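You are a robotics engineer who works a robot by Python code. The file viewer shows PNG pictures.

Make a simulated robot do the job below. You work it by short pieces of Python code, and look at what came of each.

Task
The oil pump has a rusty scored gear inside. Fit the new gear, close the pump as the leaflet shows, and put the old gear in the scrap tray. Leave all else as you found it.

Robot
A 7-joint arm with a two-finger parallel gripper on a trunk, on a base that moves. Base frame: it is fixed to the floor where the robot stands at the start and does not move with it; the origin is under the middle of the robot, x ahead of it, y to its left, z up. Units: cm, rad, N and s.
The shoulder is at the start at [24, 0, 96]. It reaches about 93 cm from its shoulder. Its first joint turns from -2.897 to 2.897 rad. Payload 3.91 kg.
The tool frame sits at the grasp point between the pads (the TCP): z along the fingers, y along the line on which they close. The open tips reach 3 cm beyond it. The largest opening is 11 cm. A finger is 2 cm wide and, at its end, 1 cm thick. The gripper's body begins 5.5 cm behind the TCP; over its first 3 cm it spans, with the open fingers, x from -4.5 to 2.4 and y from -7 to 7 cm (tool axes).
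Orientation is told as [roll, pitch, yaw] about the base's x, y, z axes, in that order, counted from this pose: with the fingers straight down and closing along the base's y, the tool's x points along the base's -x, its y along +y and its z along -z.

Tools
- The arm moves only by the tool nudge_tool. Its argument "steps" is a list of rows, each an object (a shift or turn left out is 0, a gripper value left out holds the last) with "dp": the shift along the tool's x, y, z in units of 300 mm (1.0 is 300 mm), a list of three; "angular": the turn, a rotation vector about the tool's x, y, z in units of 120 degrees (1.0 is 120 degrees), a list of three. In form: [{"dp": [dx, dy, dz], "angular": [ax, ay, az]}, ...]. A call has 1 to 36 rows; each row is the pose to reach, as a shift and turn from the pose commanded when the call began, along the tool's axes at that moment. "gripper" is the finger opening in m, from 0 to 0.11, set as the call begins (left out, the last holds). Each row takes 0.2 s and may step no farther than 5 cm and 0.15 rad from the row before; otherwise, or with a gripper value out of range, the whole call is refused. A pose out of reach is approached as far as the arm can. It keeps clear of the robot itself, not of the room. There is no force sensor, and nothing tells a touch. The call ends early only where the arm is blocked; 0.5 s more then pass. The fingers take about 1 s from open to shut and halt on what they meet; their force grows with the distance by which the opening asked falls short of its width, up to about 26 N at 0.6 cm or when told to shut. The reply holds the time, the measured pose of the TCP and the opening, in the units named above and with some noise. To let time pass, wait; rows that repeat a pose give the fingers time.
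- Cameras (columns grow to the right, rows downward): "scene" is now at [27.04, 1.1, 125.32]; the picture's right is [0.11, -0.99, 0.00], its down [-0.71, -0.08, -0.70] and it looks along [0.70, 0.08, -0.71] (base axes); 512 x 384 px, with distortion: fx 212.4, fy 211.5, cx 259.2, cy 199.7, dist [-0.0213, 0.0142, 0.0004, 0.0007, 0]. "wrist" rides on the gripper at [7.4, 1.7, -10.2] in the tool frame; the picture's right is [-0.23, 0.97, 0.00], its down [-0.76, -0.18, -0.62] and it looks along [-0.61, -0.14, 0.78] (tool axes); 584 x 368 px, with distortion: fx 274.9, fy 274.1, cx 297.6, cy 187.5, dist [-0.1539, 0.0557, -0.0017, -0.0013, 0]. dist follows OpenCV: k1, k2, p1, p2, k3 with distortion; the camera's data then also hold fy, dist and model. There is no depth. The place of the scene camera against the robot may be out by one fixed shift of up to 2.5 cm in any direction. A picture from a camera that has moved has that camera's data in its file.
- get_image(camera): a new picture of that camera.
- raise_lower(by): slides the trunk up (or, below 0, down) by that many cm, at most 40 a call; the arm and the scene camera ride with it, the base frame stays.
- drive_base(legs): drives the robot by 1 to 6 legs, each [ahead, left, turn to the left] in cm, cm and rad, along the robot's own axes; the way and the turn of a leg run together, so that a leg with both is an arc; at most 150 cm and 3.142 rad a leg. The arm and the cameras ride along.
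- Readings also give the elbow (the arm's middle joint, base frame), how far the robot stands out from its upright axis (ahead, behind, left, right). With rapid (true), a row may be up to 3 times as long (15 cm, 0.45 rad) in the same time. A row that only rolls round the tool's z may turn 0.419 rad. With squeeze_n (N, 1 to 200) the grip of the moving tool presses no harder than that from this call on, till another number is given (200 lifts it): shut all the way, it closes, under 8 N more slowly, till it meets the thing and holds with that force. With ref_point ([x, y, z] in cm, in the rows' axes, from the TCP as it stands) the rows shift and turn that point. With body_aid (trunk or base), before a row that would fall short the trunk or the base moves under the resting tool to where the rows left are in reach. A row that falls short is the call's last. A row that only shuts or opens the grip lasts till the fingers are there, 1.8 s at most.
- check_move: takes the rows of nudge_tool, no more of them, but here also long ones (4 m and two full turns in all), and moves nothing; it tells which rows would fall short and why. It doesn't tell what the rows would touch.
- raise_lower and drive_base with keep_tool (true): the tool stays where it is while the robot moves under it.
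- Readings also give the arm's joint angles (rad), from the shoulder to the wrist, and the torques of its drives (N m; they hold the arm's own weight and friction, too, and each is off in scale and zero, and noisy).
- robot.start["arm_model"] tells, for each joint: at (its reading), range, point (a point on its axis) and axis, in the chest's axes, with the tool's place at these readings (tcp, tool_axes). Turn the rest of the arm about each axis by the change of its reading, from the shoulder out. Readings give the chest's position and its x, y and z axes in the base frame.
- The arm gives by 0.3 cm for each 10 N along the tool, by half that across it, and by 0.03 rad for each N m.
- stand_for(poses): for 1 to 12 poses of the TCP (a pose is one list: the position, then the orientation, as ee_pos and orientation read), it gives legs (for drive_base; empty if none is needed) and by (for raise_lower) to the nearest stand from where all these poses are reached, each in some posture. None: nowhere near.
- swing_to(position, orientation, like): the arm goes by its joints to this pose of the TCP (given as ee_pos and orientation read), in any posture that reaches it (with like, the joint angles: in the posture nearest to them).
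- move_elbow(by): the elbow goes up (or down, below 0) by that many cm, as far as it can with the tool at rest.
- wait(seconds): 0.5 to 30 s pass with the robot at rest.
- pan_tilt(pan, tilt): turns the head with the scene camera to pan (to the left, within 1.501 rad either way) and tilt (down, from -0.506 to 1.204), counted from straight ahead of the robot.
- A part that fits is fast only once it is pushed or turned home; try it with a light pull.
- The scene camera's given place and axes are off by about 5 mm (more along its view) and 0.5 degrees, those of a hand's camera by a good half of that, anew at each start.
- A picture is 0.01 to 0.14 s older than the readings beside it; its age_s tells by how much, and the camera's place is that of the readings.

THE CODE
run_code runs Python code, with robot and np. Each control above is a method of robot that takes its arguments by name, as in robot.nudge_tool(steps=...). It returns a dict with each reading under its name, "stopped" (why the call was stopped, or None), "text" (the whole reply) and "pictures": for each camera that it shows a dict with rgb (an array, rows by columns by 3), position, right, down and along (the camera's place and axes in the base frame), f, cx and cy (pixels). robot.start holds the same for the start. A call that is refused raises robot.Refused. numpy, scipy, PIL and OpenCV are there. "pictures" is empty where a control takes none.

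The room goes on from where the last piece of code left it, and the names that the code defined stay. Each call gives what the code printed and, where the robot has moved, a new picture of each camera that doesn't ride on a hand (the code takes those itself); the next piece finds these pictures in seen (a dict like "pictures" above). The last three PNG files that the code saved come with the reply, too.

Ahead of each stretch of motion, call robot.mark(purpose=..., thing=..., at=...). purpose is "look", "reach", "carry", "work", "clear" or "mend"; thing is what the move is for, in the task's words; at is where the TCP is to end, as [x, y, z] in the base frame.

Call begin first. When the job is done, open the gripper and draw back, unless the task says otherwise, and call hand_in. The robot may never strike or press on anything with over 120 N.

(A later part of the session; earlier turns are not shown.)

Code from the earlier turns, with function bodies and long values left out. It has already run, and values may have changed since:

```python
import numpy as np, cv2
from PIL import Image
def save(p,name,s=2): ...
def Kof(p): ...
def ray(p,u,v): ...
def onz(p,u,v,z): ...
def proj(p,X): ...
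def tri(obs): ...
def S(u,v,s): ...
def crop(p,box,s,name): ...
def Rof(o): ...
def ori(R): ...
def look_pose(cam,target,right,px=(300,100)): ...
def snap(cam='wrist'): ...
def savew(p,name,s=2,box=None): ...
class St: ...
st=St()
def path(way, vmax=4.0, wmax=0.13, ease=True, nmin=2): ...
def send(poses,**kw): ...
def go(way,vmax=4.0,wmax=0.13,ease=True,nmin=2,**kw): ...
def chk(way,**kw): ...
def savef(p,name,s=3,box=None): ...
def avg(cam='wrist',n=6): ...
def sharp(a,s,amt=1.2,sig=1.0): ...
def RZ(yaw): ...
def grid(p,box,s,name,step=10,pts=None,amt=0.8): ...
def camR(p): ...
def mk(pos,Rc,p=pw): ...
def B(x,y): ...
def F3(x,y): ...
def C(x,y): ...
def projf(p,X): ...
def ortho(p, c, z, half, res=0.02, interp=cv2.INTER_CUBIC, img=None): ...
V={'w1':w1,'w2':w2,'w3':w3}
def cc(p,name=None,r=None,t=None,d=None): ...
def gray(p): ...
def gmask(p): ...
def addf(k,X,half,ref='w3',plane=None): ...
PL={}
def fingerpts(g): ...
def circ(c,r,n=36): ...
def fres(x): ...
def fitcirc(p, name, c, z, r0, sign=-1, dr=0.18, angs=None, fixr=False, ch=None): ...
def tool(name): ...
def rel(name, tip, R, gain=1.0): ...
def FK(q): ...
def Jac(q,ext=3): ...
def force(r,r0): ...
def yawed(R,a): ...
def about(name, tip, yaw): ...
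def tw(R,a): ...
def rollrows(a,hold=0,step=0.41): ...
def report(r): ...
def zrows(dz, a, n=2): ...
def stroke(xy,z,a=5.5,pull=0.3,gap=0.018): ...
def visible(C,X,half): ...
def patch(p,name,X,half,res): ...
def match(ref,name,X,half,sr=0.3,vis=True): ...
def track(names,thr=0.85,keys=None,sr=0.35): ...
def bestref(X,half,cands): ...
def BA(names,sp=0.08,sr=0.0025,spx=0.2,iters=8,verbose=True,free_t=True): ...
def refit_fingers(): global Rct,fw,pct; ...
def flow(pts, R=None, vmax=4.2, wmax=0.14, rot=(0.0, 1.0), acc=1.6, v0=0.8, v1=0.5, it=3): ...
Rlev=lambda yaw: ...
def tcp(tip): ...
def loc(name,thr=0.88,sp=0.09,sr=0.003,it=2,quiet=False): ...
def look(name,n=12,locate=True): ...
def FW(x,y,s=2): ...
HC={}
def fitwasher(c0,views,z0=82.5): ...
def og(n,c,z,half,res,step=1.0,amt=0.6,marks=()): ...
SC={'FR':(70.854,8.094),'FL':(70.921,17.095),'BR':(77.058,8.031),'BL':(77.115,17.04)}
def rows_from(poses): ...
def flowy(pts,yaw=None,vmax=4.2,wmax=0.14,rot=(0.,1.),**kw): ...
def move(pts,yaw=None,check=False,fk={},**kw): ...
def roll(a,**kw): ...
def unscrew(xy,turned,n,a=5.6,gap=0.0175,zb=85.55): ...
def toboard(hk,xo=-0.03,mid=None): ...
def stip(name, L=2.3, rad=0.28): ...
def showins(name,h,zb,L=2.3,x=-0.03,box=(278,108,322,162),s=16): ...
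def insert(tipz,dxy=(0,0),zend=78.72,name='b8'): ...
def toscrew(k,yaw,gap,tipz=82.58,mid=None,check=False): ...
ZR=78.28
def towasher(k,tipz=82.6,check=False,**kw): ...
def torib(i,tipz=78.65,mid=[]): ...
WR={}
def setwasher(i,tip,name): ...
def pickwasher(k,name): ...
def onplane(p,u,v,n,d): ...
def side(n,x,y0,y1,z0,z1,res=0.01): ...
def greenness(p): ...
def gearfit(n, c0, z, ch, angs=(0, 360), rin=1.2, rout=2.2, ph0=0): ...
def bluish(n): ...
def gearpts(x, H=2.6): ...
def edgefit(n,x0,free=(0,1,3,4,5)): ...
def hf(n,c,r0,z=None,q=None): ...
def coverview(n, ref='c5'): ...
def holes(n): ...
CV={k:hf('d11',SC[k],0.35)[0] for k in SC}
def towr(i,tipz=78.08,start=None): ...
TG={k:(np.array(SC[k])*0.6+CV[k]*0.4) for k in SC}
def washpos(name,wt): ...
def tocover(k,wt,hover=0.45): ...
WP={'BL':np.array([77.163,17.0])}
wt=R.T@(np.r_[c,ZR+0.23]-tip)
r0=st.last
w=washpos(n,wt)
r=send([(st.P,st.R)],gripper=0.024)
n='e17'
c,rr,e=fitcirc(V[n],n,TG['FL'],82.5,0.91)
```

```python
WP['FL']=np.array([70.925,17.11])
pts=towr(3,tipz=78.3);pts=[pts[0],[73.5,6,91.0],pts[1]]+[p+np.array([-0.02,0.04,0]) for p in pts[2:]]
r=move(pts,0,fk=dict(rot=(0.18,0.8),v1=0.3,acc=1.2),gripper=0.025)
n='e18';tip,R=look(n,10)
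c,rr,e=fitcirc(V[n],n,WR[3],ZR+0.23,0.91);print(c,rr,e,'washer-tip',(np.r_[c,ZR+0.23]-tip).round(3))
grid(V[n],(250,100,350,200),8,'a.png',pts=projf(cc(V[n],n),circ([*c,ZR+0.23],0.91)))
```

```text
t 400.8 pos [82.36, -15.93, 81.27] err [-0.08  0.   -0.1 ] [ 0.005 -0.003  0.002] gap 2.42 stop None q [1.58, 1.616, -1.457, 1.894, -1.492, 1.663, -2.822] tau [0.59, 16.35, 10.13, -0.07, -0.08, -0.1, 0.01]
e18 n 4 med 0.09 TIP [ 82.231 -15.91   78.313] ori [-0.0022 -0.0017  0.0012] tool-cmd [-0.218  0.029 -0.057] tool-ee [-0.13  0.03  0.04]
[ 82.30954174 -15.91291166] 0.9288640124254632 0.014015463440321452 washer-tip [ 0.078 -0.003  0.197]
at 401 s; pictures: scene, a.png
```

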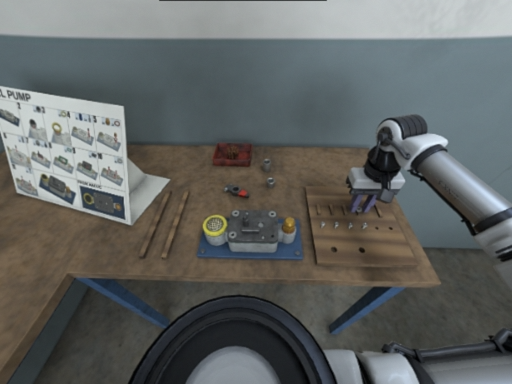

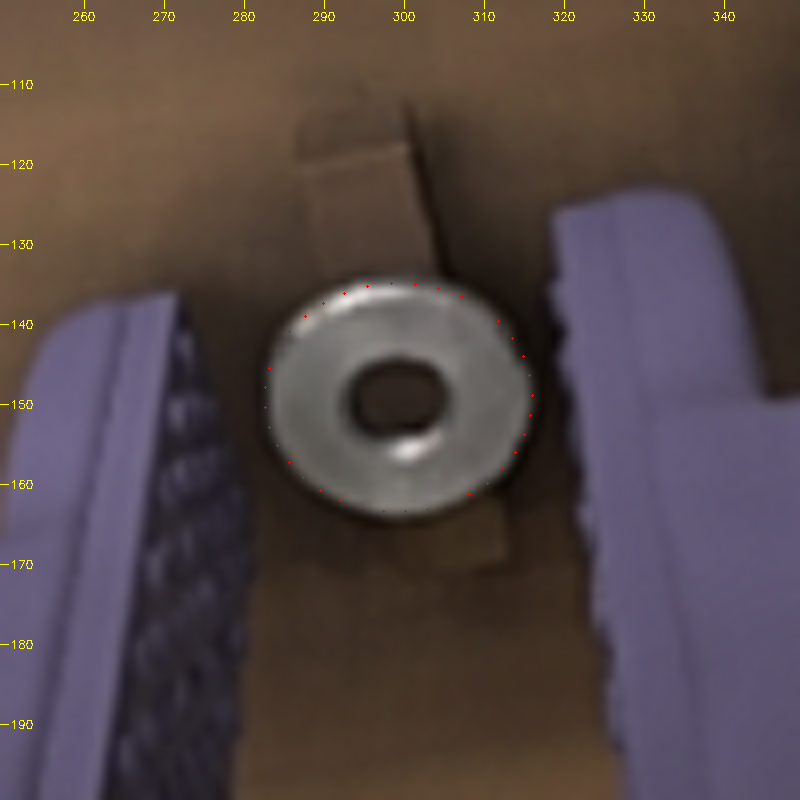

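```python
wt=R.T@(np.r_[c,ZR+0.23]-tip);wt[1]=0;print(wt)
r=send([(st.P,st.R)],gripper=0.0,squeeze_n=14)
if 1.6<r['finger_gap']<1.8:
    r=tocover('FR',wt,hover=0.5)
    n='e19';tip,R=look(n,10)
    w=washpos(n,wt);print('target-washer',(np.r_[TG['FR'],82.5]-w).round(3),fitcirc(V[n],n,w[:2],w[2],0.91),w)
    grid(V[n],(250,100,350,200),8,'a.png',pts=projf(cc(V[n],n),circ(w,0.91)))
    grid(V[n],(150,0,584,260),3,'b.png',step=20,pts=np.vstack([projf(cc(V[n],n),circ([*CV[k],PL['c']],0.34)) for k in CV]))
    for k in WP:
        try: print(k,fitcirc(V[n],n,WP[k],82.5,0.91)[0]-WP[k])
        except Exception as e: print(k,'-')
```

```text
[-0.0783906   0.         -0.19637843]
t 402.0 pos [82.36, -15.94, 81.27] err [-0.08 -0.01 -0.1 ] [ 0.005 -0.003  0.002] gap 1.7 stop None q [1.581, 1.616, -1.457, 1.894, -1.492, 1.663, -2.82] tau [0.47, 16.43, 9.7, -0.03, 0.08, -0.01, 0.0]
t 405.2 pos [70.93, 7.95, 85.86] err [-0.07 -0.07  0.06] [ 0.005 -0.003  0.   ] gap 1.71 stop None q [1.471, 1.808, -1.262, 2.512, -1.185, 1.553, -2.066] tau [-0.33, 11.34, 6.88, -3.19, 0.02, -0.06, -0.01]
e19 n 18 med 0.11 TIP [70.742  8.015 82.818] ori [-0.0003 -0.0019  0.0016] tool-cmd [-0.267 -0.004  0.014] tool-ee [-0.19  0.07 -0.04]
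target-washer [ 0.031  0.075 -0.515] (array([70.82128017,  8.01840614]), np.float64(0.942203656401976), np.float64(0.017992764676438955)) [70.8198915   8.0153636  83.01460722]
BL [-0.03478145 -0.00142782]
BR [-0.00026523  0.03400943]
FL [0.00312771 0.01333996]
at 405 s; pictures: scene, a.png, b.png
```

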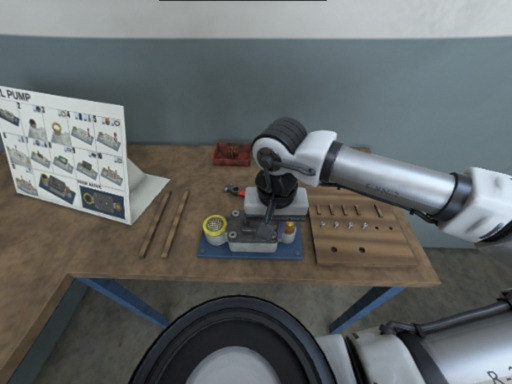

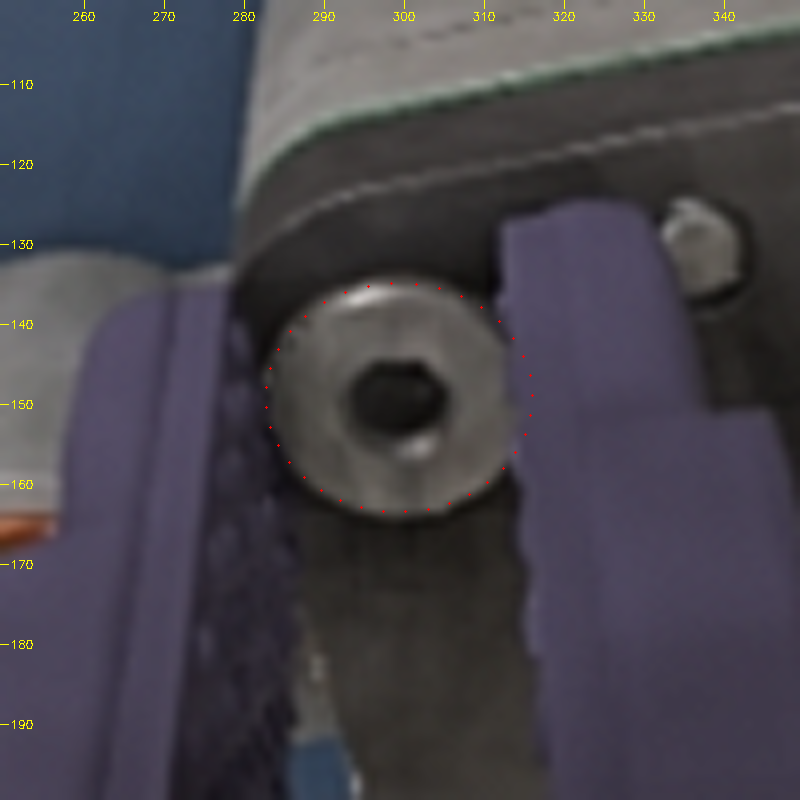

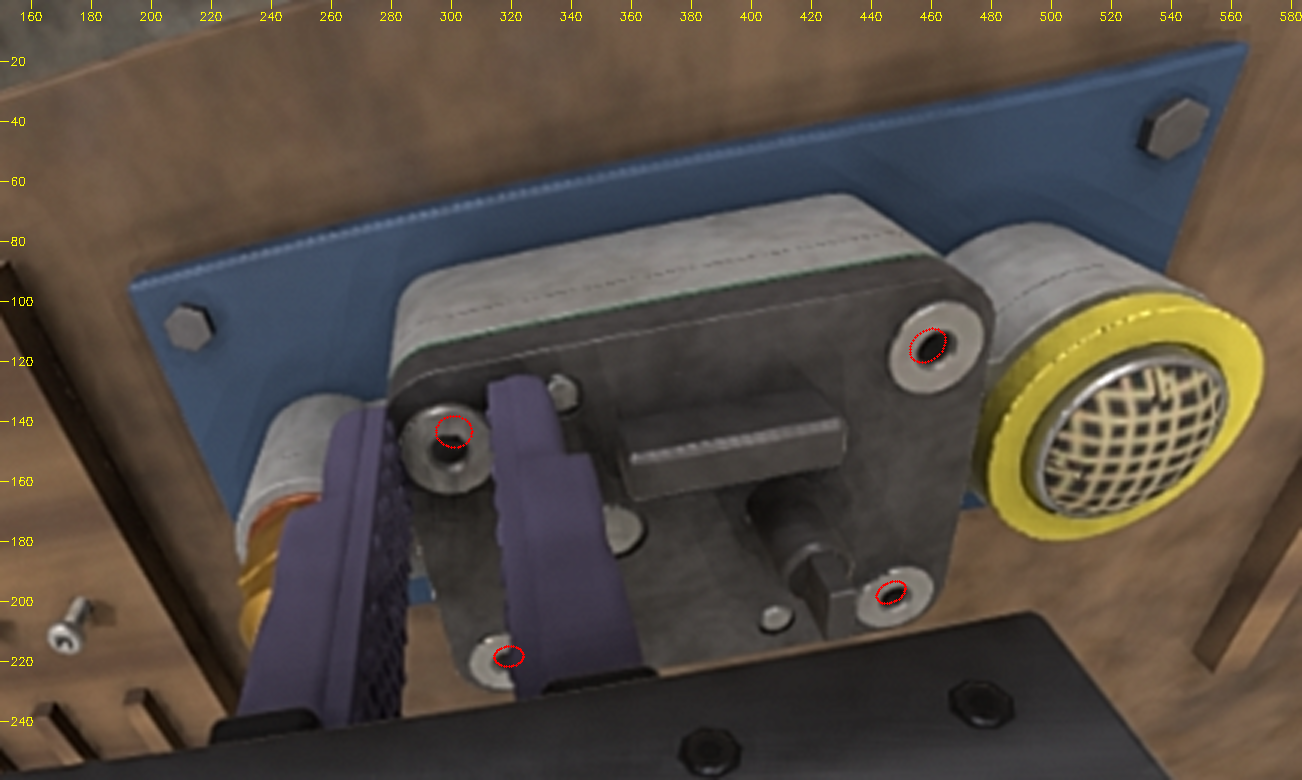

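```python
robot.mark(purpose='carry',thing='washer',at=[float(x) for x in st.P+[0.04,0.05,-0.38]])
r0=st.last
r=go([(st.P+[0.04,0.045,-0.38],st.R)],vmax=0.2,ease=False);print(force(r,r0)[0])
n='e20';tip,R=look(n,10)
w=washpos(n,wt);print('target-washer',(np.r_[TG['FR'],82.5]-w).round(3),fitcirc(V[n],n,w[:2],w[2],0.91),w)
```

```text
t 405.9 pos [70.88, 7.99, 85.27] err [-0.16 -0.07 -0.15] [ 0.005 -0.001  0.002] gap 1.71 stop None q [1.466, 1.806, -1.276, 2.515, -1.197, 1.548, -2.061] tau [0.55, 10.96, 7.41, -2.75, 0.0, -0.11, -0.02]
[-1.4 -0.6  1.8]
e20 n 18 med 0.12 TIP [70.766  8.123 82.398] ori [-0.0014 -0.0005  0.0018] tool-cmd [-0.278  0.062 -0.026] tool-ee [-0.12  0.14  0.13]
target-washer [ 0.007 -0.033 -0.094] (array([70.85148435,  8.082051  ]), np.float64(0.9113408085796264), np.float64(0.02655968432692657)) [70.84411778  8.12312991 82.593994  ]
at 406 s; pictures: scene
```

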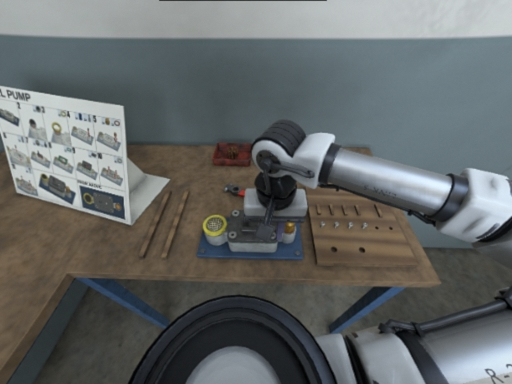

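```python
robot.mark(purpose='clear',thing='washer',at=[float(x) for x in st.P])
r=send([(st.P,st.R)],gripper=0.025)
n='e21';tip,R=look(n,10)
c,rr,e=fitcirc(V[n],n,TG['FR'],82.5,0.91);print(c,rr,e,c-TG['FR']);WP['FR']=c
a=grid(V[n],(260,100,340,190),6,None,pts=projf(cc(V[n],n),circ([*TG['FR'],82.5],0.91)))
Image.fromarray(a).save('a.png')
rows=[]
for n in ['e2','e9','e14','e18']:
    row=[]
    for hk in ['h0','h1','h2','h3']:
        q=cc(V[n],n);h=HC[hk]+[-0.04,0]
        uv=projf(q,np.r_[h,78.6]);u,v=int(uv[0]),int(uv[1])
        pad=np.pad(V[n]['rgb'],((60,60),(60,60),(0,0)))
        pts=np.vstack([projf(q,circ([*h,PL['b']],0.33)),projf(q,circ([*h,79.1],0.52))])+60
        row.append(grid(pad,(u+60-22,v+60-22,u+60+22,v+60+22),7,None,pts=pts,step=1000))
    rows.append(np.hstack(row))
Image.fromarray(np.vstack(rows)).save('b.png')
```

```text
t 407.3 pos [70.87, 7.98, 85.29] err [-0.17 -0.08 -0.13] [ 0.005 -0.003  0.002] gap 2.68 stop None q [1.468, 1.806, -1.276, 2.515, -1.197, 1.548, -2.061] tau [0.52, 11.36, 7.14, -2.84, 0.0, 0.0, 0.02]
e21 n 19 med 0.17 TIP [70.755  8.111 82.418] ori [-0.0006 -0.0013  0.0021] tool-cmd [-0.291  0.048 -0.006] tool-ee [-0.12  0.13  0.13]
[70.82042478  8.1063837 ] 0.9129781606267894 0.011315103484914713 [-0.03057594  0.01646018]
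at 407 s; pictures: scene, a.png, b.png
```

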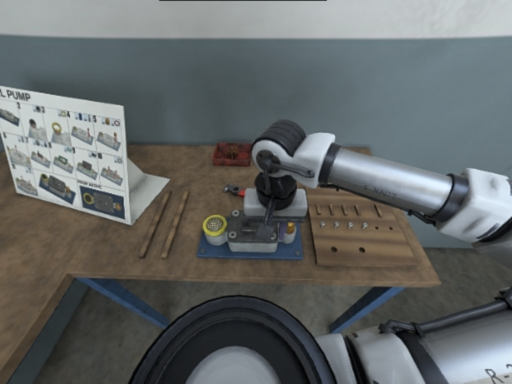

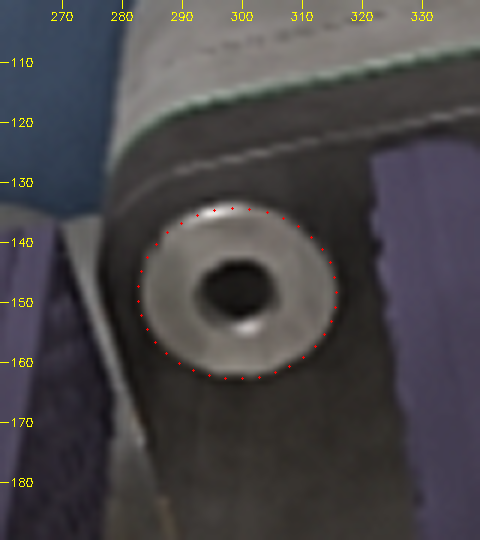

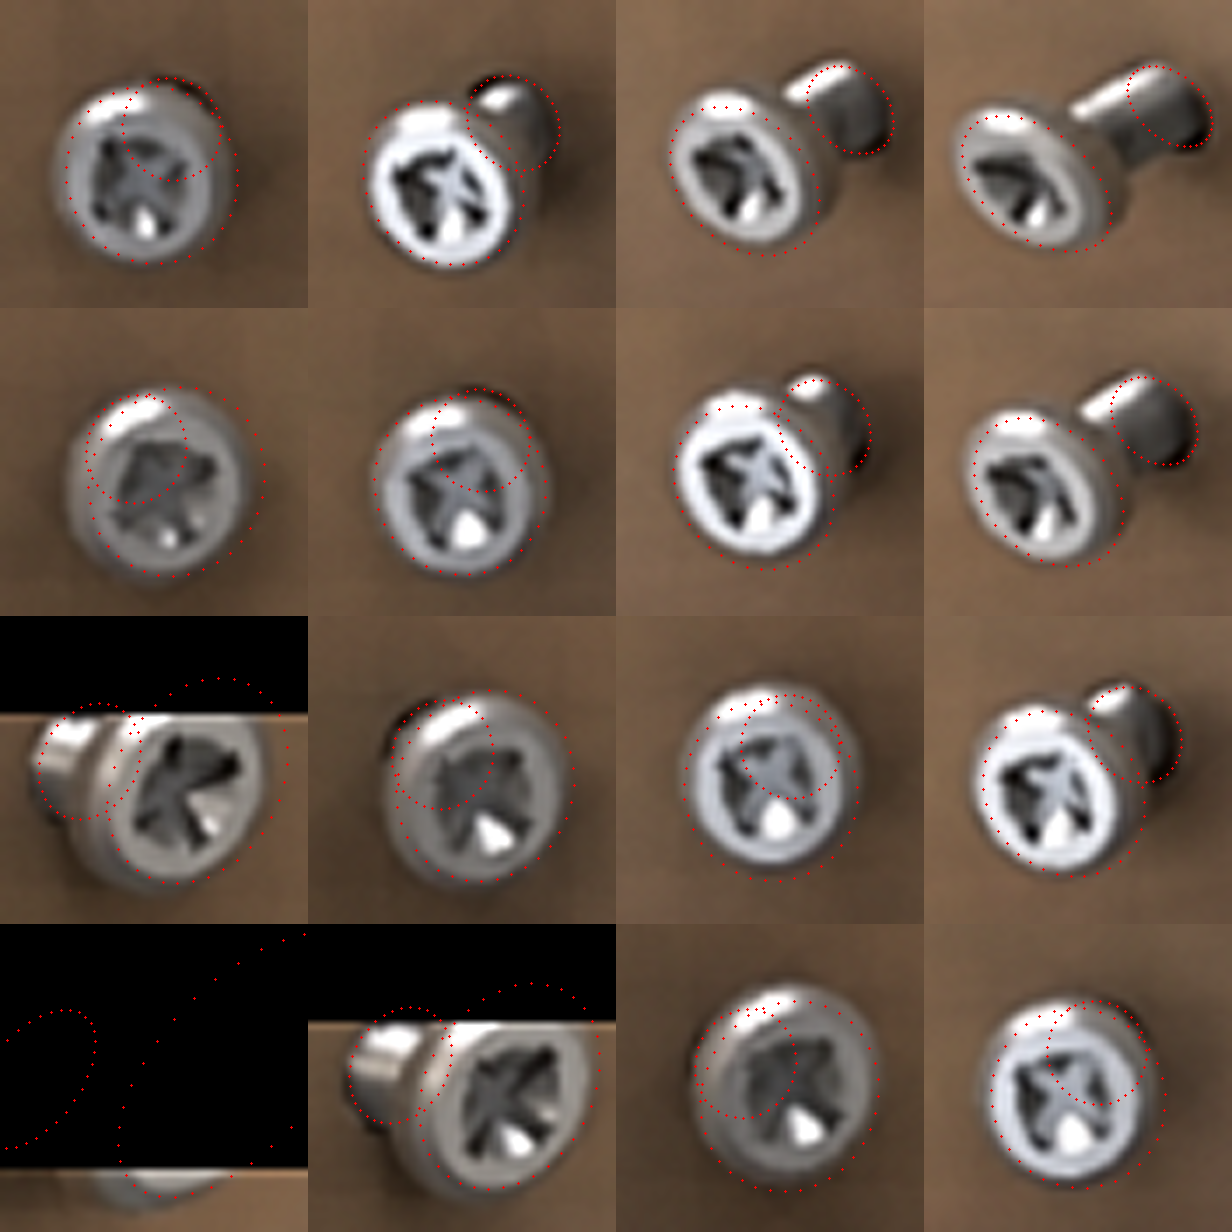

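```python
HS={'h0':HC['h0']+[-0.04,-0.05],'h1':HC['h1']+[-0.04,-0.01],'h2':HC['h2']+[-0.09,0.0],'h3':HC['h3']+[-0.07,0.0]}
def tohs(hk,mid=None,tipz=78.72,rot=(0.12,0.85),check=False,**kw):
    T=np.array([*HS[hk],tipz+3])-np.array([-0.2,0.04,0.0])
    up=st.P.copy();up[2]=90.6
    pts=[up]+(mid or [])+[[T[0]*.9+up[0]*.1,T[1]+2.5,90.0],T+[0,0,5],T]
    fk=dict(rot=rot,v1=0.3,acc=1.2)
    if check: return move(pts,0,check=True,fk=fk,**kw)
    robot.mark(purpose='reach',thing='cover screw',at=[float(x) for x in T])
    return move(pts,0,fk=fk,**kw)
r=tohs('h0',gripper=0.02)
n='f1';tip,R=look(n,10)
def showhead(n,h,z=79.1,f='a.png'):
    q=cc(V[n],n)
    return grid(V[n],(270,115,330,180),12,f,pts=np.vstack([projf(q,circ([*h,z],0.52)),projf(q,circ([*h,PL['b']],0.33))]))
print('head-tip',(np.r_[HS['h0'],78.7]-tip).round(3))
showhead(n,HS['h0']);
```

```text
t 409.7 pos [76.88, -5.01, 81.71] err [-0.13  0.04 -0.01] [0.004 0.004 0.003] gap 2.0 stop None q [1.609, 1.649, -1.428, 2.243, -1.415, 1.635, -2.498] tau [0.37, 13.42, 8.59, -1.05, -0.06, -0.04, 0.0]
f1 n 7 med 0.07 TIP [76.726 -4.981 78.738] ori [0.0028 0.0046 0.0027] tool-cmd [-0.274  0.055  0.018] tool-ee [-0.14  0.02  0.03]
head-tip [ 0.087 -0.024 -0.038]
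at 410 s; pictures: scene, a.png
```

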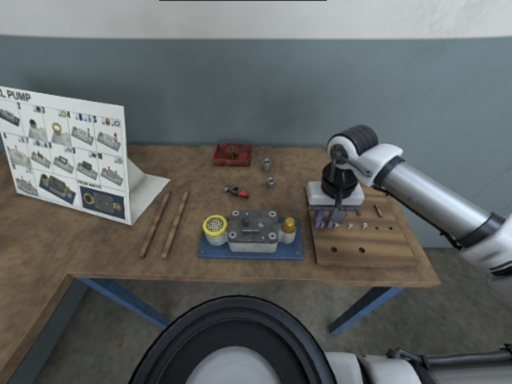

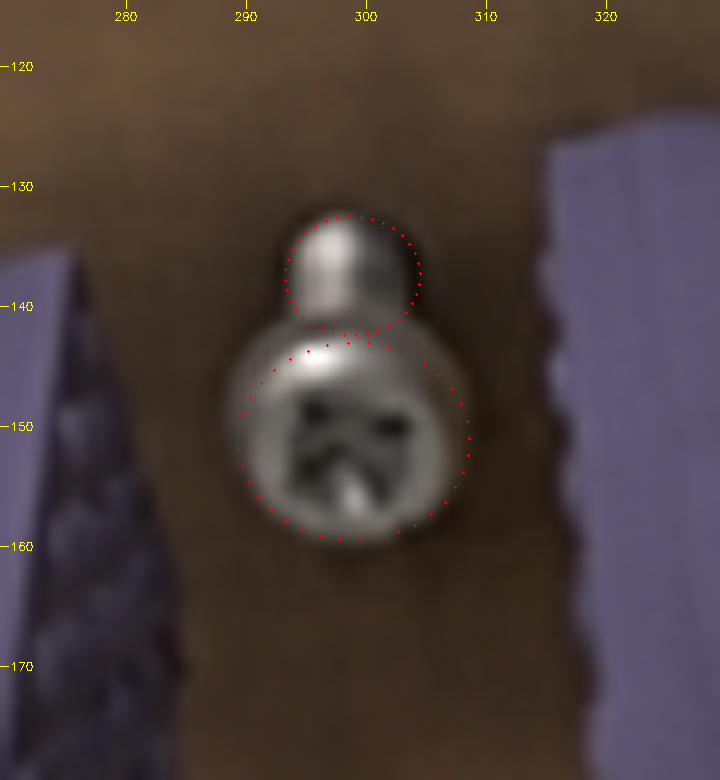

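```python
r=go([(st.P+[0.05,-0.01,0.0],st.R)],vmax=0.2,ease=False)
r=send([(st.P,st.R)],gripper=0.0,squeeze_n=200)
n='f2';tip,R=look(n,10);print('head-tip',(np.r_[HS['h0'],78.7]-tip).round(3))
ims=[]
for m in ['f2','b7','b8','b9','b10','b11','b12','b13','b14','b15']:
    t_,R_=tool(m);t_=t_+3*R_[:,2];print(m,t_.round(2),V[m]['gap'])
    q=cc(V[m],m)
    ims.append(grid(V[m],(283,112,317,166),7,None,pts=np.vstack([projf(q,circ(t_+R_@[-0.03,0,-0.4],0.52)),projf(q,circ(t_+R_@[-0.03,0,2.3],0.28))])))
Image.fromarray(np.vstack([np.hstack(ims[:5]),np.hstack(ims[5:])])).save('a.png')
```

```text
t 410.4 pos [76.87, -4.98, 81.66] err [-0.19  0.07 -0.06] [0.004 0.004 0.003] gap 2.0 stop None q [1.607, 1.649, -1.428, 2.241, -1.415, 1.635, -2.498] tau [0.58, 14.06, 8.81, -0.36, 0.11, 0.02, 0.0]
t 411.2 pos [76.87, -4.98, 81.67] err [-0.19  0.07 -0.05] [0.004 0.004 0.003] gap 0.97 stop None q [1.607, 1.649, -1.428, 2.241, -1.415, 1.635, -2.498] tau [0.26, 13.52, 8.88, -0.86, 0.05, -0.03, 0.03]
f2 n 8 med 0.09 TIP [76.794 -4.99  78.728] ori [0.0014 0.0033 0.0018] tool-cmd [-0.259  0.061  0.008] tool-ee [-0.07 -0.01  0.06]
head-tip [ 0.019 -0.015 -0.028]
f2 [76.79 -4.99 78.73] 0.97
b7 [76.78 -8.56 80.25] 0.96
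b8 [76.8  -8.58 79.5 ] 0.96
b9 [76.79 -8.54 78.75] 0.96
b10 [ 76.78 -12.14  80.39] 0.97
b11 [ 76.69 -12.13  79.38] 0.97
b12 [ 76.7  -12.11  78.71] 0.97
b13 [ 76.77 -15.76  80.44] 0.97
b14 [ 76.72 -15.87  79.46] 0.97
b15 [ 76.74 -15.86  78.89] 0.97
at 411 s; pictures: scene, a.png
```

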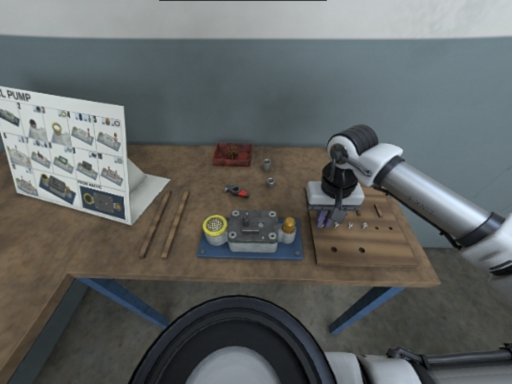

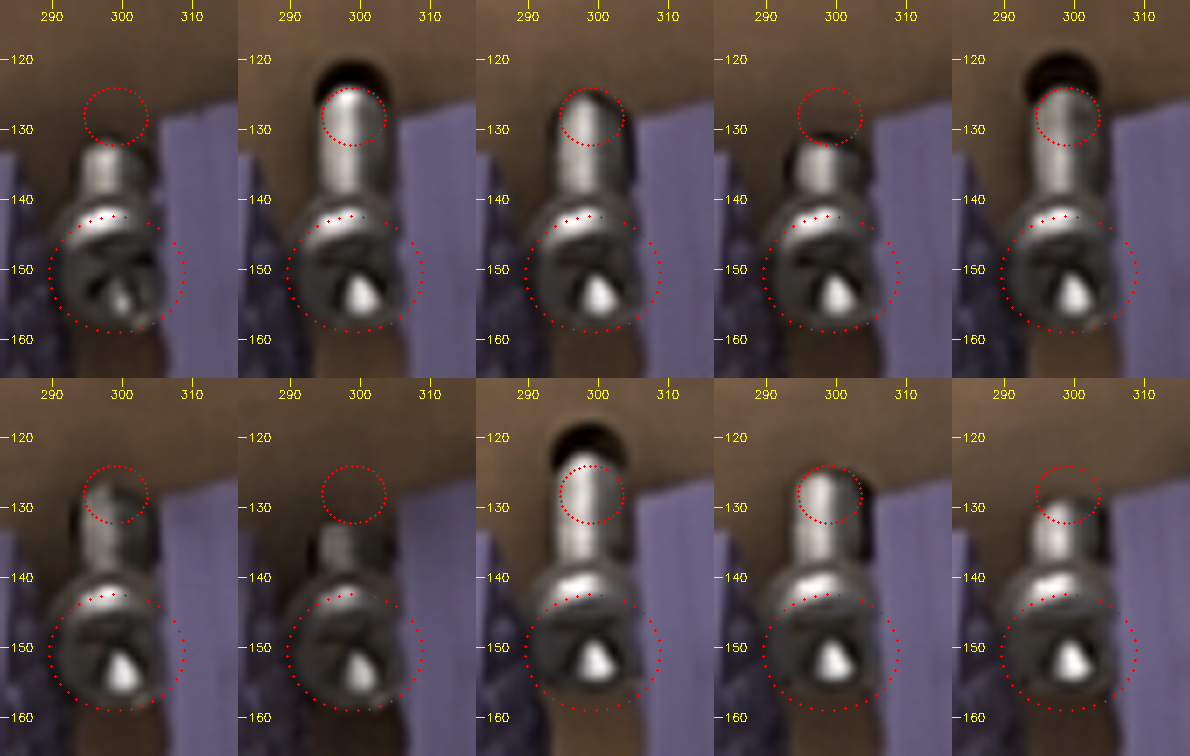

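```python
YS={'FR':0.85,'BR':0.9,'BL':1.15,'FL':1.15}
def carry_screw(k,hover=0.4,mid=None,off=(-0.25,0.04,0.0),check=False):
    tipT=np.r_[(SC[k]+WP[k]+CV[k])/3,82.5+2.3+hover]
    T=tipT+[0,0,3]-np.array(off)
    up=st.P+[0,0,7.5]
    pts=[up,[st.P[0]*.8+T[0]*.2,min(st.P[1]+4.0,-1),92.6]]+(mid or [])+[T+[0,0,4.5],T]
    fk=dict(rot=(0.2,0.85),v0=0.5,v1=0.3,acc=1.0)
    if check: return move(pts,YS[k],check=True,fk=fk)
    robot.mark(purpose='carry',thing='cover screw',at=[float(x) for x in T+[0,0,-2.2]])
    return move(pts,YS[k],fk=fk)
SC={k:np.array(v,float) for k,v in SC.items()}
carry_screw('FR',check=True)
```

```text
12 every row is in reach
[[77.1, -5.1, 82.2], [77.1, -5.1, 83.5], [77.1, -5.0, 85.7], [76.9, -4.5, 88.7], [76.4, -2.8, 91.1], [75.3, -0.2, 92.2], [74.0, 2.5, 92.6], [72.6, 5.2, 92.6], [71.3, 7.6, 91.6], [71.1, 8.1, 89.6], [71.1, 8.1, 88.5], [71.1, 8.1, 88.2]]
at 411 s; pictures: scene
```

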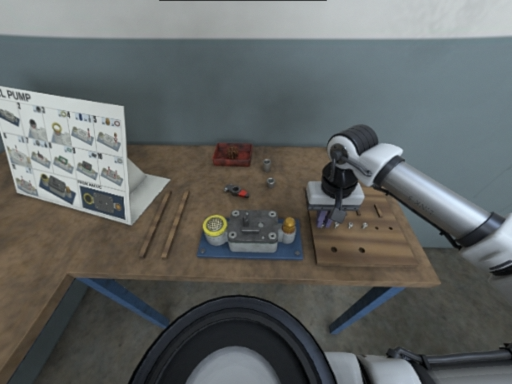

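```python
r=carry_screw('FR')
n='f3';tip,R=look(n,12)
def showscrew(n,k,L=2.3,x=-0.03,f='a.png'):
    tip,R=tool(n);tip=tip+3*R[:,2];q=cc(V[n],n);s_=tip+R@[x,0,L]
    h=(SC[k]+WP[k]+CV[k])/3
    print('screw tip',s_.round(3),'hole-tip',(np.r_[h,82.5]-s_).round(3))
    return grid(V[n],(272,100,328,165),14,f,pts=np.vstack([projf(q,circ([*WP[k],82.5],0.91)),projf(q,circ([*WP[k],82.5],0.34)),projf(q,circ(s_,0.28))]))
showscrew(n,'FR');grid(V[n],(100,0,500,260),3,'b.png',step=20);
```

```text
t 413.9 pos [70.99, 8.08, 88.22] err [-0.1   0.02  0.02] [-0.    -0.003  0.002] gap 0.96 stop None q [1.415, 1.707, -1.155, 2.48, -1.159, 1.712, -2.869] tau [0.51, 11.94, 7.3, -2.52, 0.0, -0.07, -0.03]
f3 n 63 med 0.08 TIP [70.862  8.069 85.229] ori [-3.000e-03  5.000e-04  8.531e-01] tool-cmd [-0.236  0.02   0.029] tool-ee [-0.13 -0.    0.01]
screw tip [70.886  8.086 82.929] hole-tip [-0.043  0.01  -0.429]
at 414 s; pictures: scene, a.png, b.png
```

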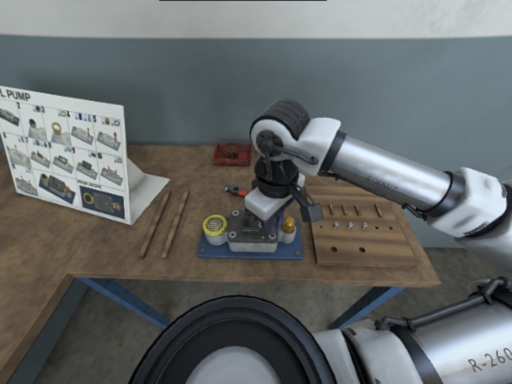

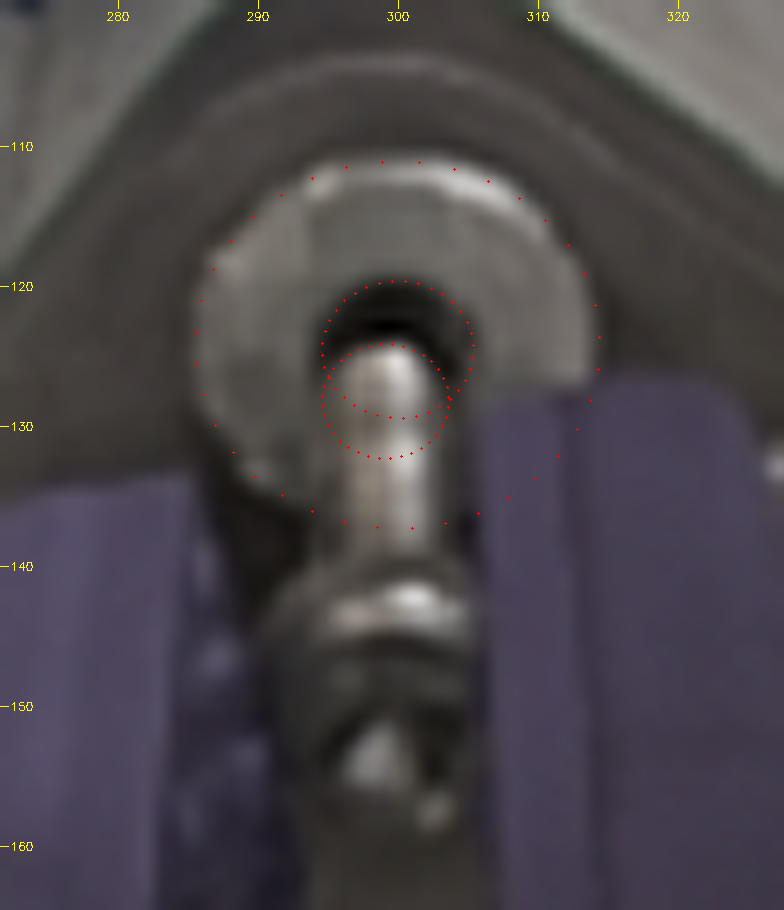

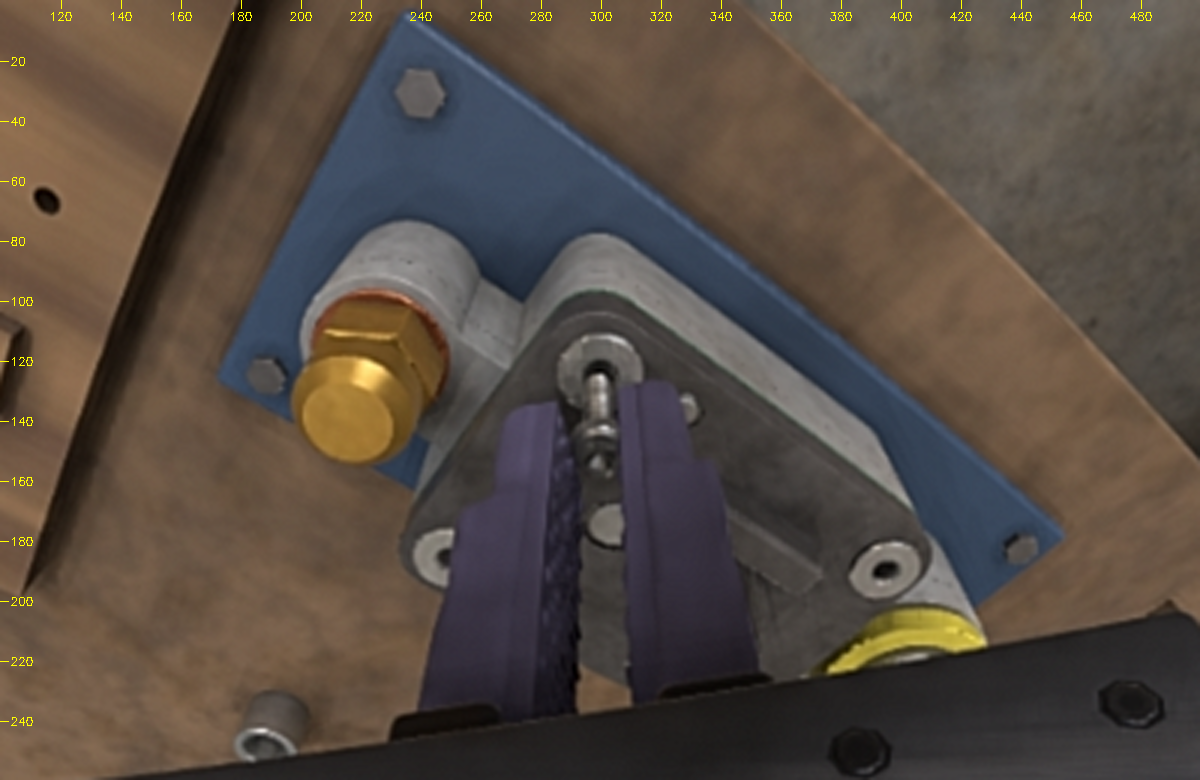

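```python
robot.mark(purpose='carry',thing='cover screw',at=[float(x) for x in st.P+[0,0,-2.2]])
r0=st.last
r=go([(st.P+[-0.01,0.0,-0.15],st.R),(st.P+[-0.01,0.0,-0.85],st.R)],vmax=0.3,ease=False);print(force(r,r0)[0])
n='f4';tip,R=look(n,8);showscrew(n,'FR');print(fitcirc(V[n],n,WP['FR'],82.5,0.91,angs=np.arange(130,330,5)+0.0)[0]-WP['FR'])
```

```text
t 414.8 pos [70.94, 8.1, 87.24] err [-0.14  0.04 -0.11] [-0.    -0.003  0.002] gap 0.96 stop None q [1.415, 1.696, -1.18, 2.491, -1.183, 1.703, -2.866] tau [0.85, 11.56, 7.13, -2.73, -0.04, -0.1, 0.03]
[ 0.7 -0.5 -1.1]
f4 n 59 med 0.09 TIP [70.864  8.061 84.369] ori [-2.800e-03  8.000e-04  8.527e-01] tool-cmd [-0.224  0.012  0.019] tool-ee [-0.08 -0.03  0.13]
screw tip [70.888  8.078 82.069] hole-tip [-0.045  0.018  0.431]
[0.03840078 0.01398596]
at 415 s; pictures: scene, a.png
```

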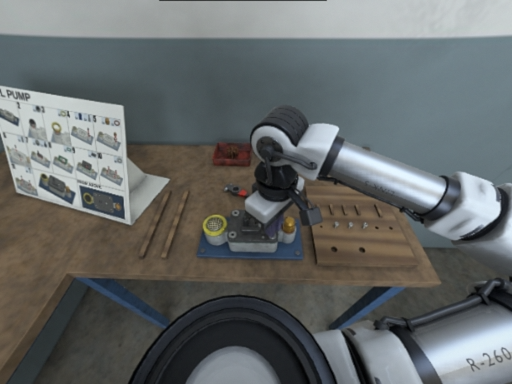

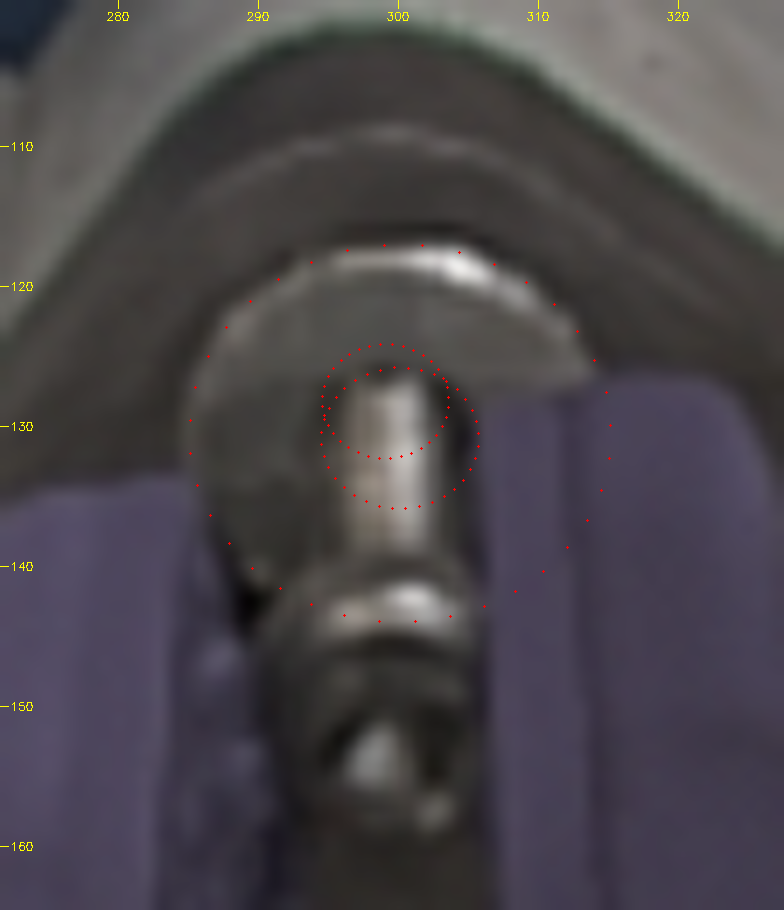

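```python
r=go([(st.P+[-0.03,0.01,-1.44],st.R)],vmax=0.35,ease=False);print(force(r,r0)[0])
n='f5';tip,R=look(n,8);showscrew(n,'FR');
```

```text
t 416.1 pos [71.06, 8.1, 85.99] err [0.01 0.03 0.08] [-0.002 -0.006  0.   ] gap 0.96 stop None q [1.419, 1.679, -1.218, 2.508, -1.225, 1.691, -2.861] tau [-0.94, 11.51, 5.79, -1.24, 0.48, -0.72, 0.02]
[-0.6  4.  -5.6]
f5 n 49 med 0.09 TIP [70.816  8.039 83.036] ori [-5.700e-03 -3.000e-04  8.514e-01] tool-cmd [-0.251 -0.016  0.126] tool-ee [-0.26 -0.05  0.05]
screw tip [70.846  8.054 80.736] hole-tip [-0.003  0.042  1.764]
at 416 s; pictures: scene, a.png
```

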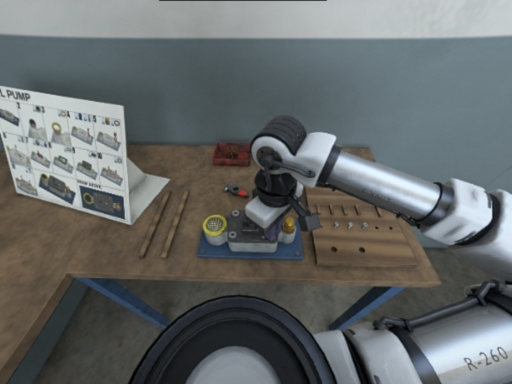

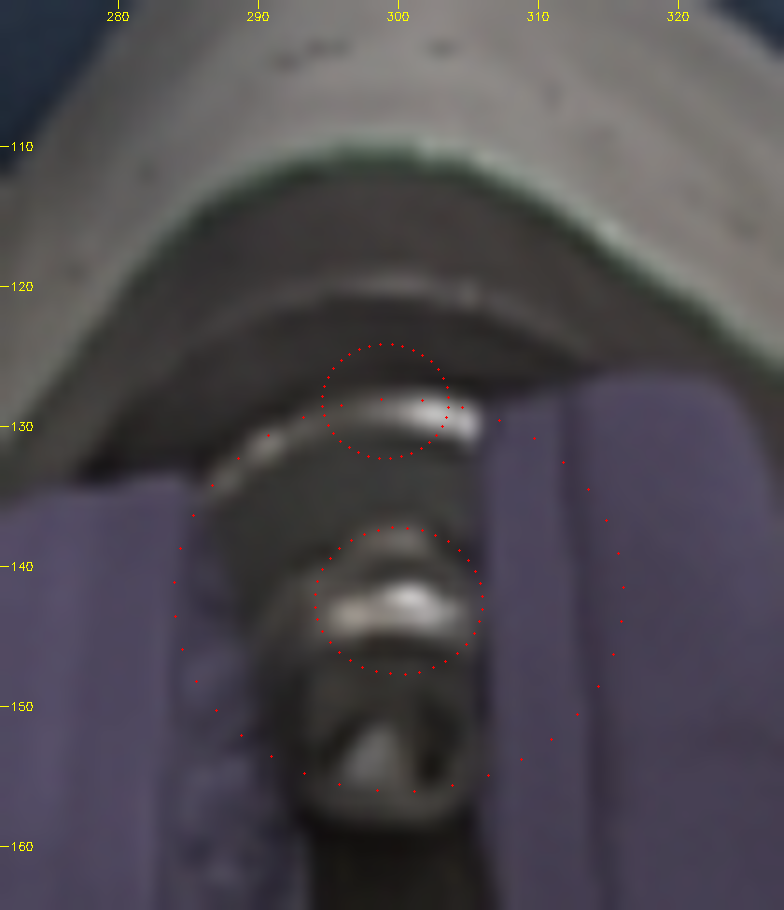

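```python
def rollz(a,hold=0,shift=(0,0,0),gradual=True,**kw):
    rows=rollrows(a,hold);shift=np.array(shift,float)
    for i,w in enumerate(rows):
        f=abs(w['angular'][2])*np.radians(120)/abs(a) if gradual else float(i>=hold)
        w['dp']=[float(x) for x in st.R.T@(shift*f)/30]
    r=robot.nudge_tool(steps=rows,**kw);st.R=tw(st.R,a);st.P=st.P+shift;st.yaw+=a;st.last=r
    report(r);return r
robot.mark(purpose='work',thing='cover screw',at=[float(x) for x in st.P+[0,0,-0.3]])
r=rollz(-5.55,shift=[0,0,-0.08]);print(force(r,r0)[0])
n='f6';tip,R=look(n,8);showscrew(n,'FR');
```

```text
t 419.7 pos [70.74, 8.13, 85.96] err [-0.31  0.06  0.13] [ 0.001 -0.006 -0.003] gap 0.96 stop None q [1.504, 1.922, -1.288, 2.51, -1.145, 1.447, 2.595] tau [0.43, 10.71, 4.8, -0.9, 0.54, 0.1, 0.01]
[-0.9  0.8 -9.7]
f6 n 60 med 0.11 TIP [70.834  8.026 82.93 ] ori [-0.005   0.0018  1.5804] tool-cmd [-0.234 -0.035  0.1  ] tool-ee [ 0.08 -0.1  -0.03]
screw tip [70.845  8.052 80.63 ] hole-tip [-0.002  0.044  1.87 ]
at 420 s; pictures: scene, a.png
```

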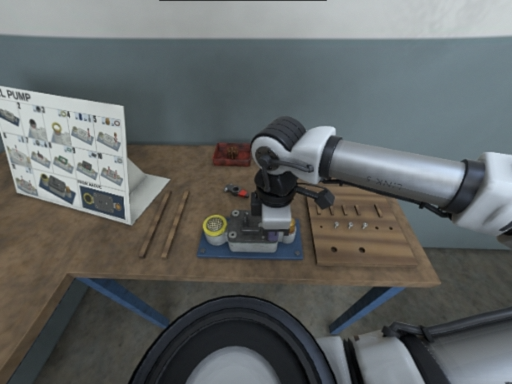

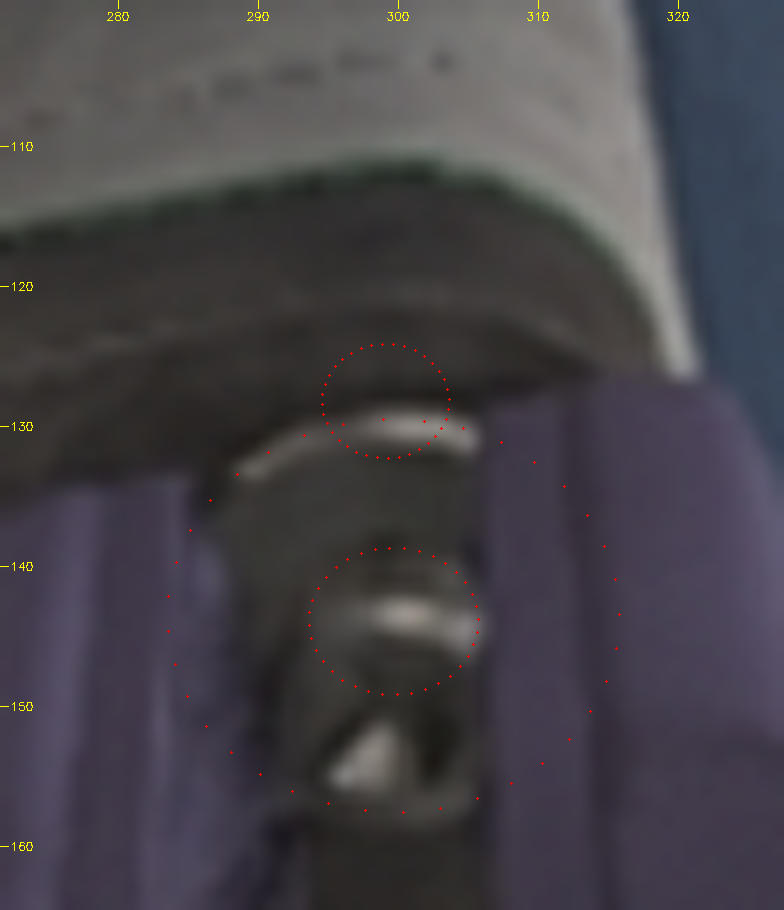

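```python
def stroke(a=5.55,gap=0.0175,z0=None,dz=-0.08,dxy=(0,0),pic=None):
    z0=st.P[2] if z0 is None else z0
    r0=rollz(a,hold=1,shift=[dxy[0],dxy[1],z0-st.P[2]],gradual=True,gripper=gap)
    if pic: look(pic,6)
    r=rollz(-a,hold=2,shift=[0,0,dz],gripper=0.0)
    print('   F',force(r,r0)[0],'tau7',r['joint torques'][6],'gap',r['finger_gap'])
    return r
turned=5.55
for i,z0 in enumerate([85.83,85.76,85.72,85.72]):
    r=stroke(z0=z0,pic=f'f7_{i}',dxy=(0,0.02 if i==0 else 0));turned+=5.55
    if not 0.85<r['finger_gap']<1.1 or r['stopped'] or abs(r['joint torques'][6])>0.15: break
print(turned)
n='f8';tip,R=look(n,8)
def heads(ns,k,f='a.png'):
    ims=[]
    for m in ns:
        q=cc(V[m],m)
        ims.append(grid(V[m],(280,122,320,168),8,None,pts=projf(q,circ([*SC[k],82.9],0.52))[::2]))
    while len(ims)%3: ims.append(ims[0]*0)
    Image.fromarray(np.vstack([np.hstack(ims[i:i+3]) for i in range(0,len(ims),3)])).save(f)
heads([m for m in ['f7_0','f7_1','f7_2','f7_3','f8'] if m in V],'FR')
```

```text
t 423.8 pos [70.9, 8.08, 85.72] err [-0.15 -0.01 -0.11] [0.001 0.    0.002] gap 1.78 stop None q [1.393, 1.585, -1.211, 2.513, -1.265, 1.768, -2.838] tau [0.45, 11.61, 7.62, -2.13, 0.13, -0.1, 0.01]
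f7_0 n 44 med 0.09 TIP [70.77   8.044 82.803] ori [7.000e-04 4.000e-04 8.542e-01] tool-cmd [-0.281 -0.043 -0.027] tool-ee [-0.13 -0.04  0.08]
t 428.2 pos [70.93, 8.14, 85.6] err [-0.12  0.05 -0.15] [-0.002 -0.006 -0.002] gap 0.96 stop None q [1.508, 1.943, -1.299, 2.513, -1.143, 1.428, 2.588] tau [-0.29, 10.35, 6.56, -1.78, 0.95, -0.27, 0.0]
   F [ 0.4  2.6 -4.8] tau7 0.0 gap 0.96
t 432.6 pos [70.88, 8.17, 85.53] err [-0.17  0.08 -0.23] [-0.002 -0.003  0.001] gap 1.76 stop None q [1.396, 1.614, -1.218, 2.513, -1.258, 1.744, -2.838] tau [0.15, 12.1, 7.23, -2.13, 0.01, 0.0, -0.05]
f7_1 n 40 med 0.09 TIP [70.816  8.089 82.694] ori [-0.0031  0.002   0.8495] tool-cmd [-0.24   0.014 -0.066] tool-ee [-0.07 -0.07  0.16]
t 437.0 pos [70.89, 8.13, 85.51] err [-0.16  0.04 -0.17] [ 0.003 -0.002 -0.001] gap 0.95 stop None q [1.496, 1.901, -1.293, 2.51, -1.157, 1.463, 2.599] tau [0.66, 11.03, 7.06, -2.8, 0.19, -0.1, 0.08]
   F [ 1.4 -0.1 -1.5] tau7 0.08 gap 0.95
t 441.5 pos [70.85, 8.17, 85.55] err [-0.2   0.08 -0.17] [-0.002  0.001 -0.001] gap 1.78 stop None q [1.386, 1.587, -1.203, 2.512, -1.262, 1.775, -2.829] tau [0.23, 11.74, 6.79, -1.84, -0.04, 0.07, 0.0]
f7_2 n 40 med 0.1 TIP [70.79   8.09  82.717] ori [-0.0014  0.0014  0.8506] tool-cmd [-0.264  0.01  -0.003] tool-ee [-0.06 -0.07  0.17]
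t 446.0 pos [70.89, 8.14, 85.51] err [-0.16  0.05 -0.13] [ 0.001 -0.    -0.004] gap 0.95 stop None q [1.503, 1.93, -1.299, 2.51, -1.143, 1.436, 2.594] tau [0.8, 10.95, 7.11, -1.45, 0.66, 0.2, 0.06]
   F [-2.3  0.3  2. ] tau7 0.06 gap 0.95
t 450.0 pos [70.84, 8.17, 85.55] err [-0.21  0.08 -0.17] [ 0.005 -0.    -0.   ] gap 1.76 stop None q [1.396, 1.604, -1.206, 2.512, -1.251, 1.752, -2.84] tau [0.05, 11.66, 7.66, -2.42, -0.03, 0.05, 0.04]
f7_3 n 42 med 0.07 TIP [70.774  8.11  82.715] ori [ 0.0017 -0.0038  0.851 ] tool-cmd [-0.282  0.012 -0.005] tool-ee [-0.07 -0.07  0.16]
t 454.5 pos [70.89, 8.14, 85.51] err [-0.16  0.05 -0.13] [ 0.004 -0.002 -0.005] gap 0.92 stop None q [1.499, 1.918, -1.299, 2.51, -1.15, 1.445, 2.597] tau [0.68, 10.55, 6.33, -2.26, -0.07, -0.23, 0.09]
   F [ 1.6 -0.4 -6.4] tau7 0.09 gap 0.92
27.75
f8 n 61 med 0.14 TIP [70.837  8.065 82.671] ori [-9.0000e-04 -5.0000e-04  1.5779e+00] tool-cmd [-0.219 -0.022  0.031] tool-ee [-0.06 -0.08  0.16]
at 454 s; pictures: scene, a.png
```

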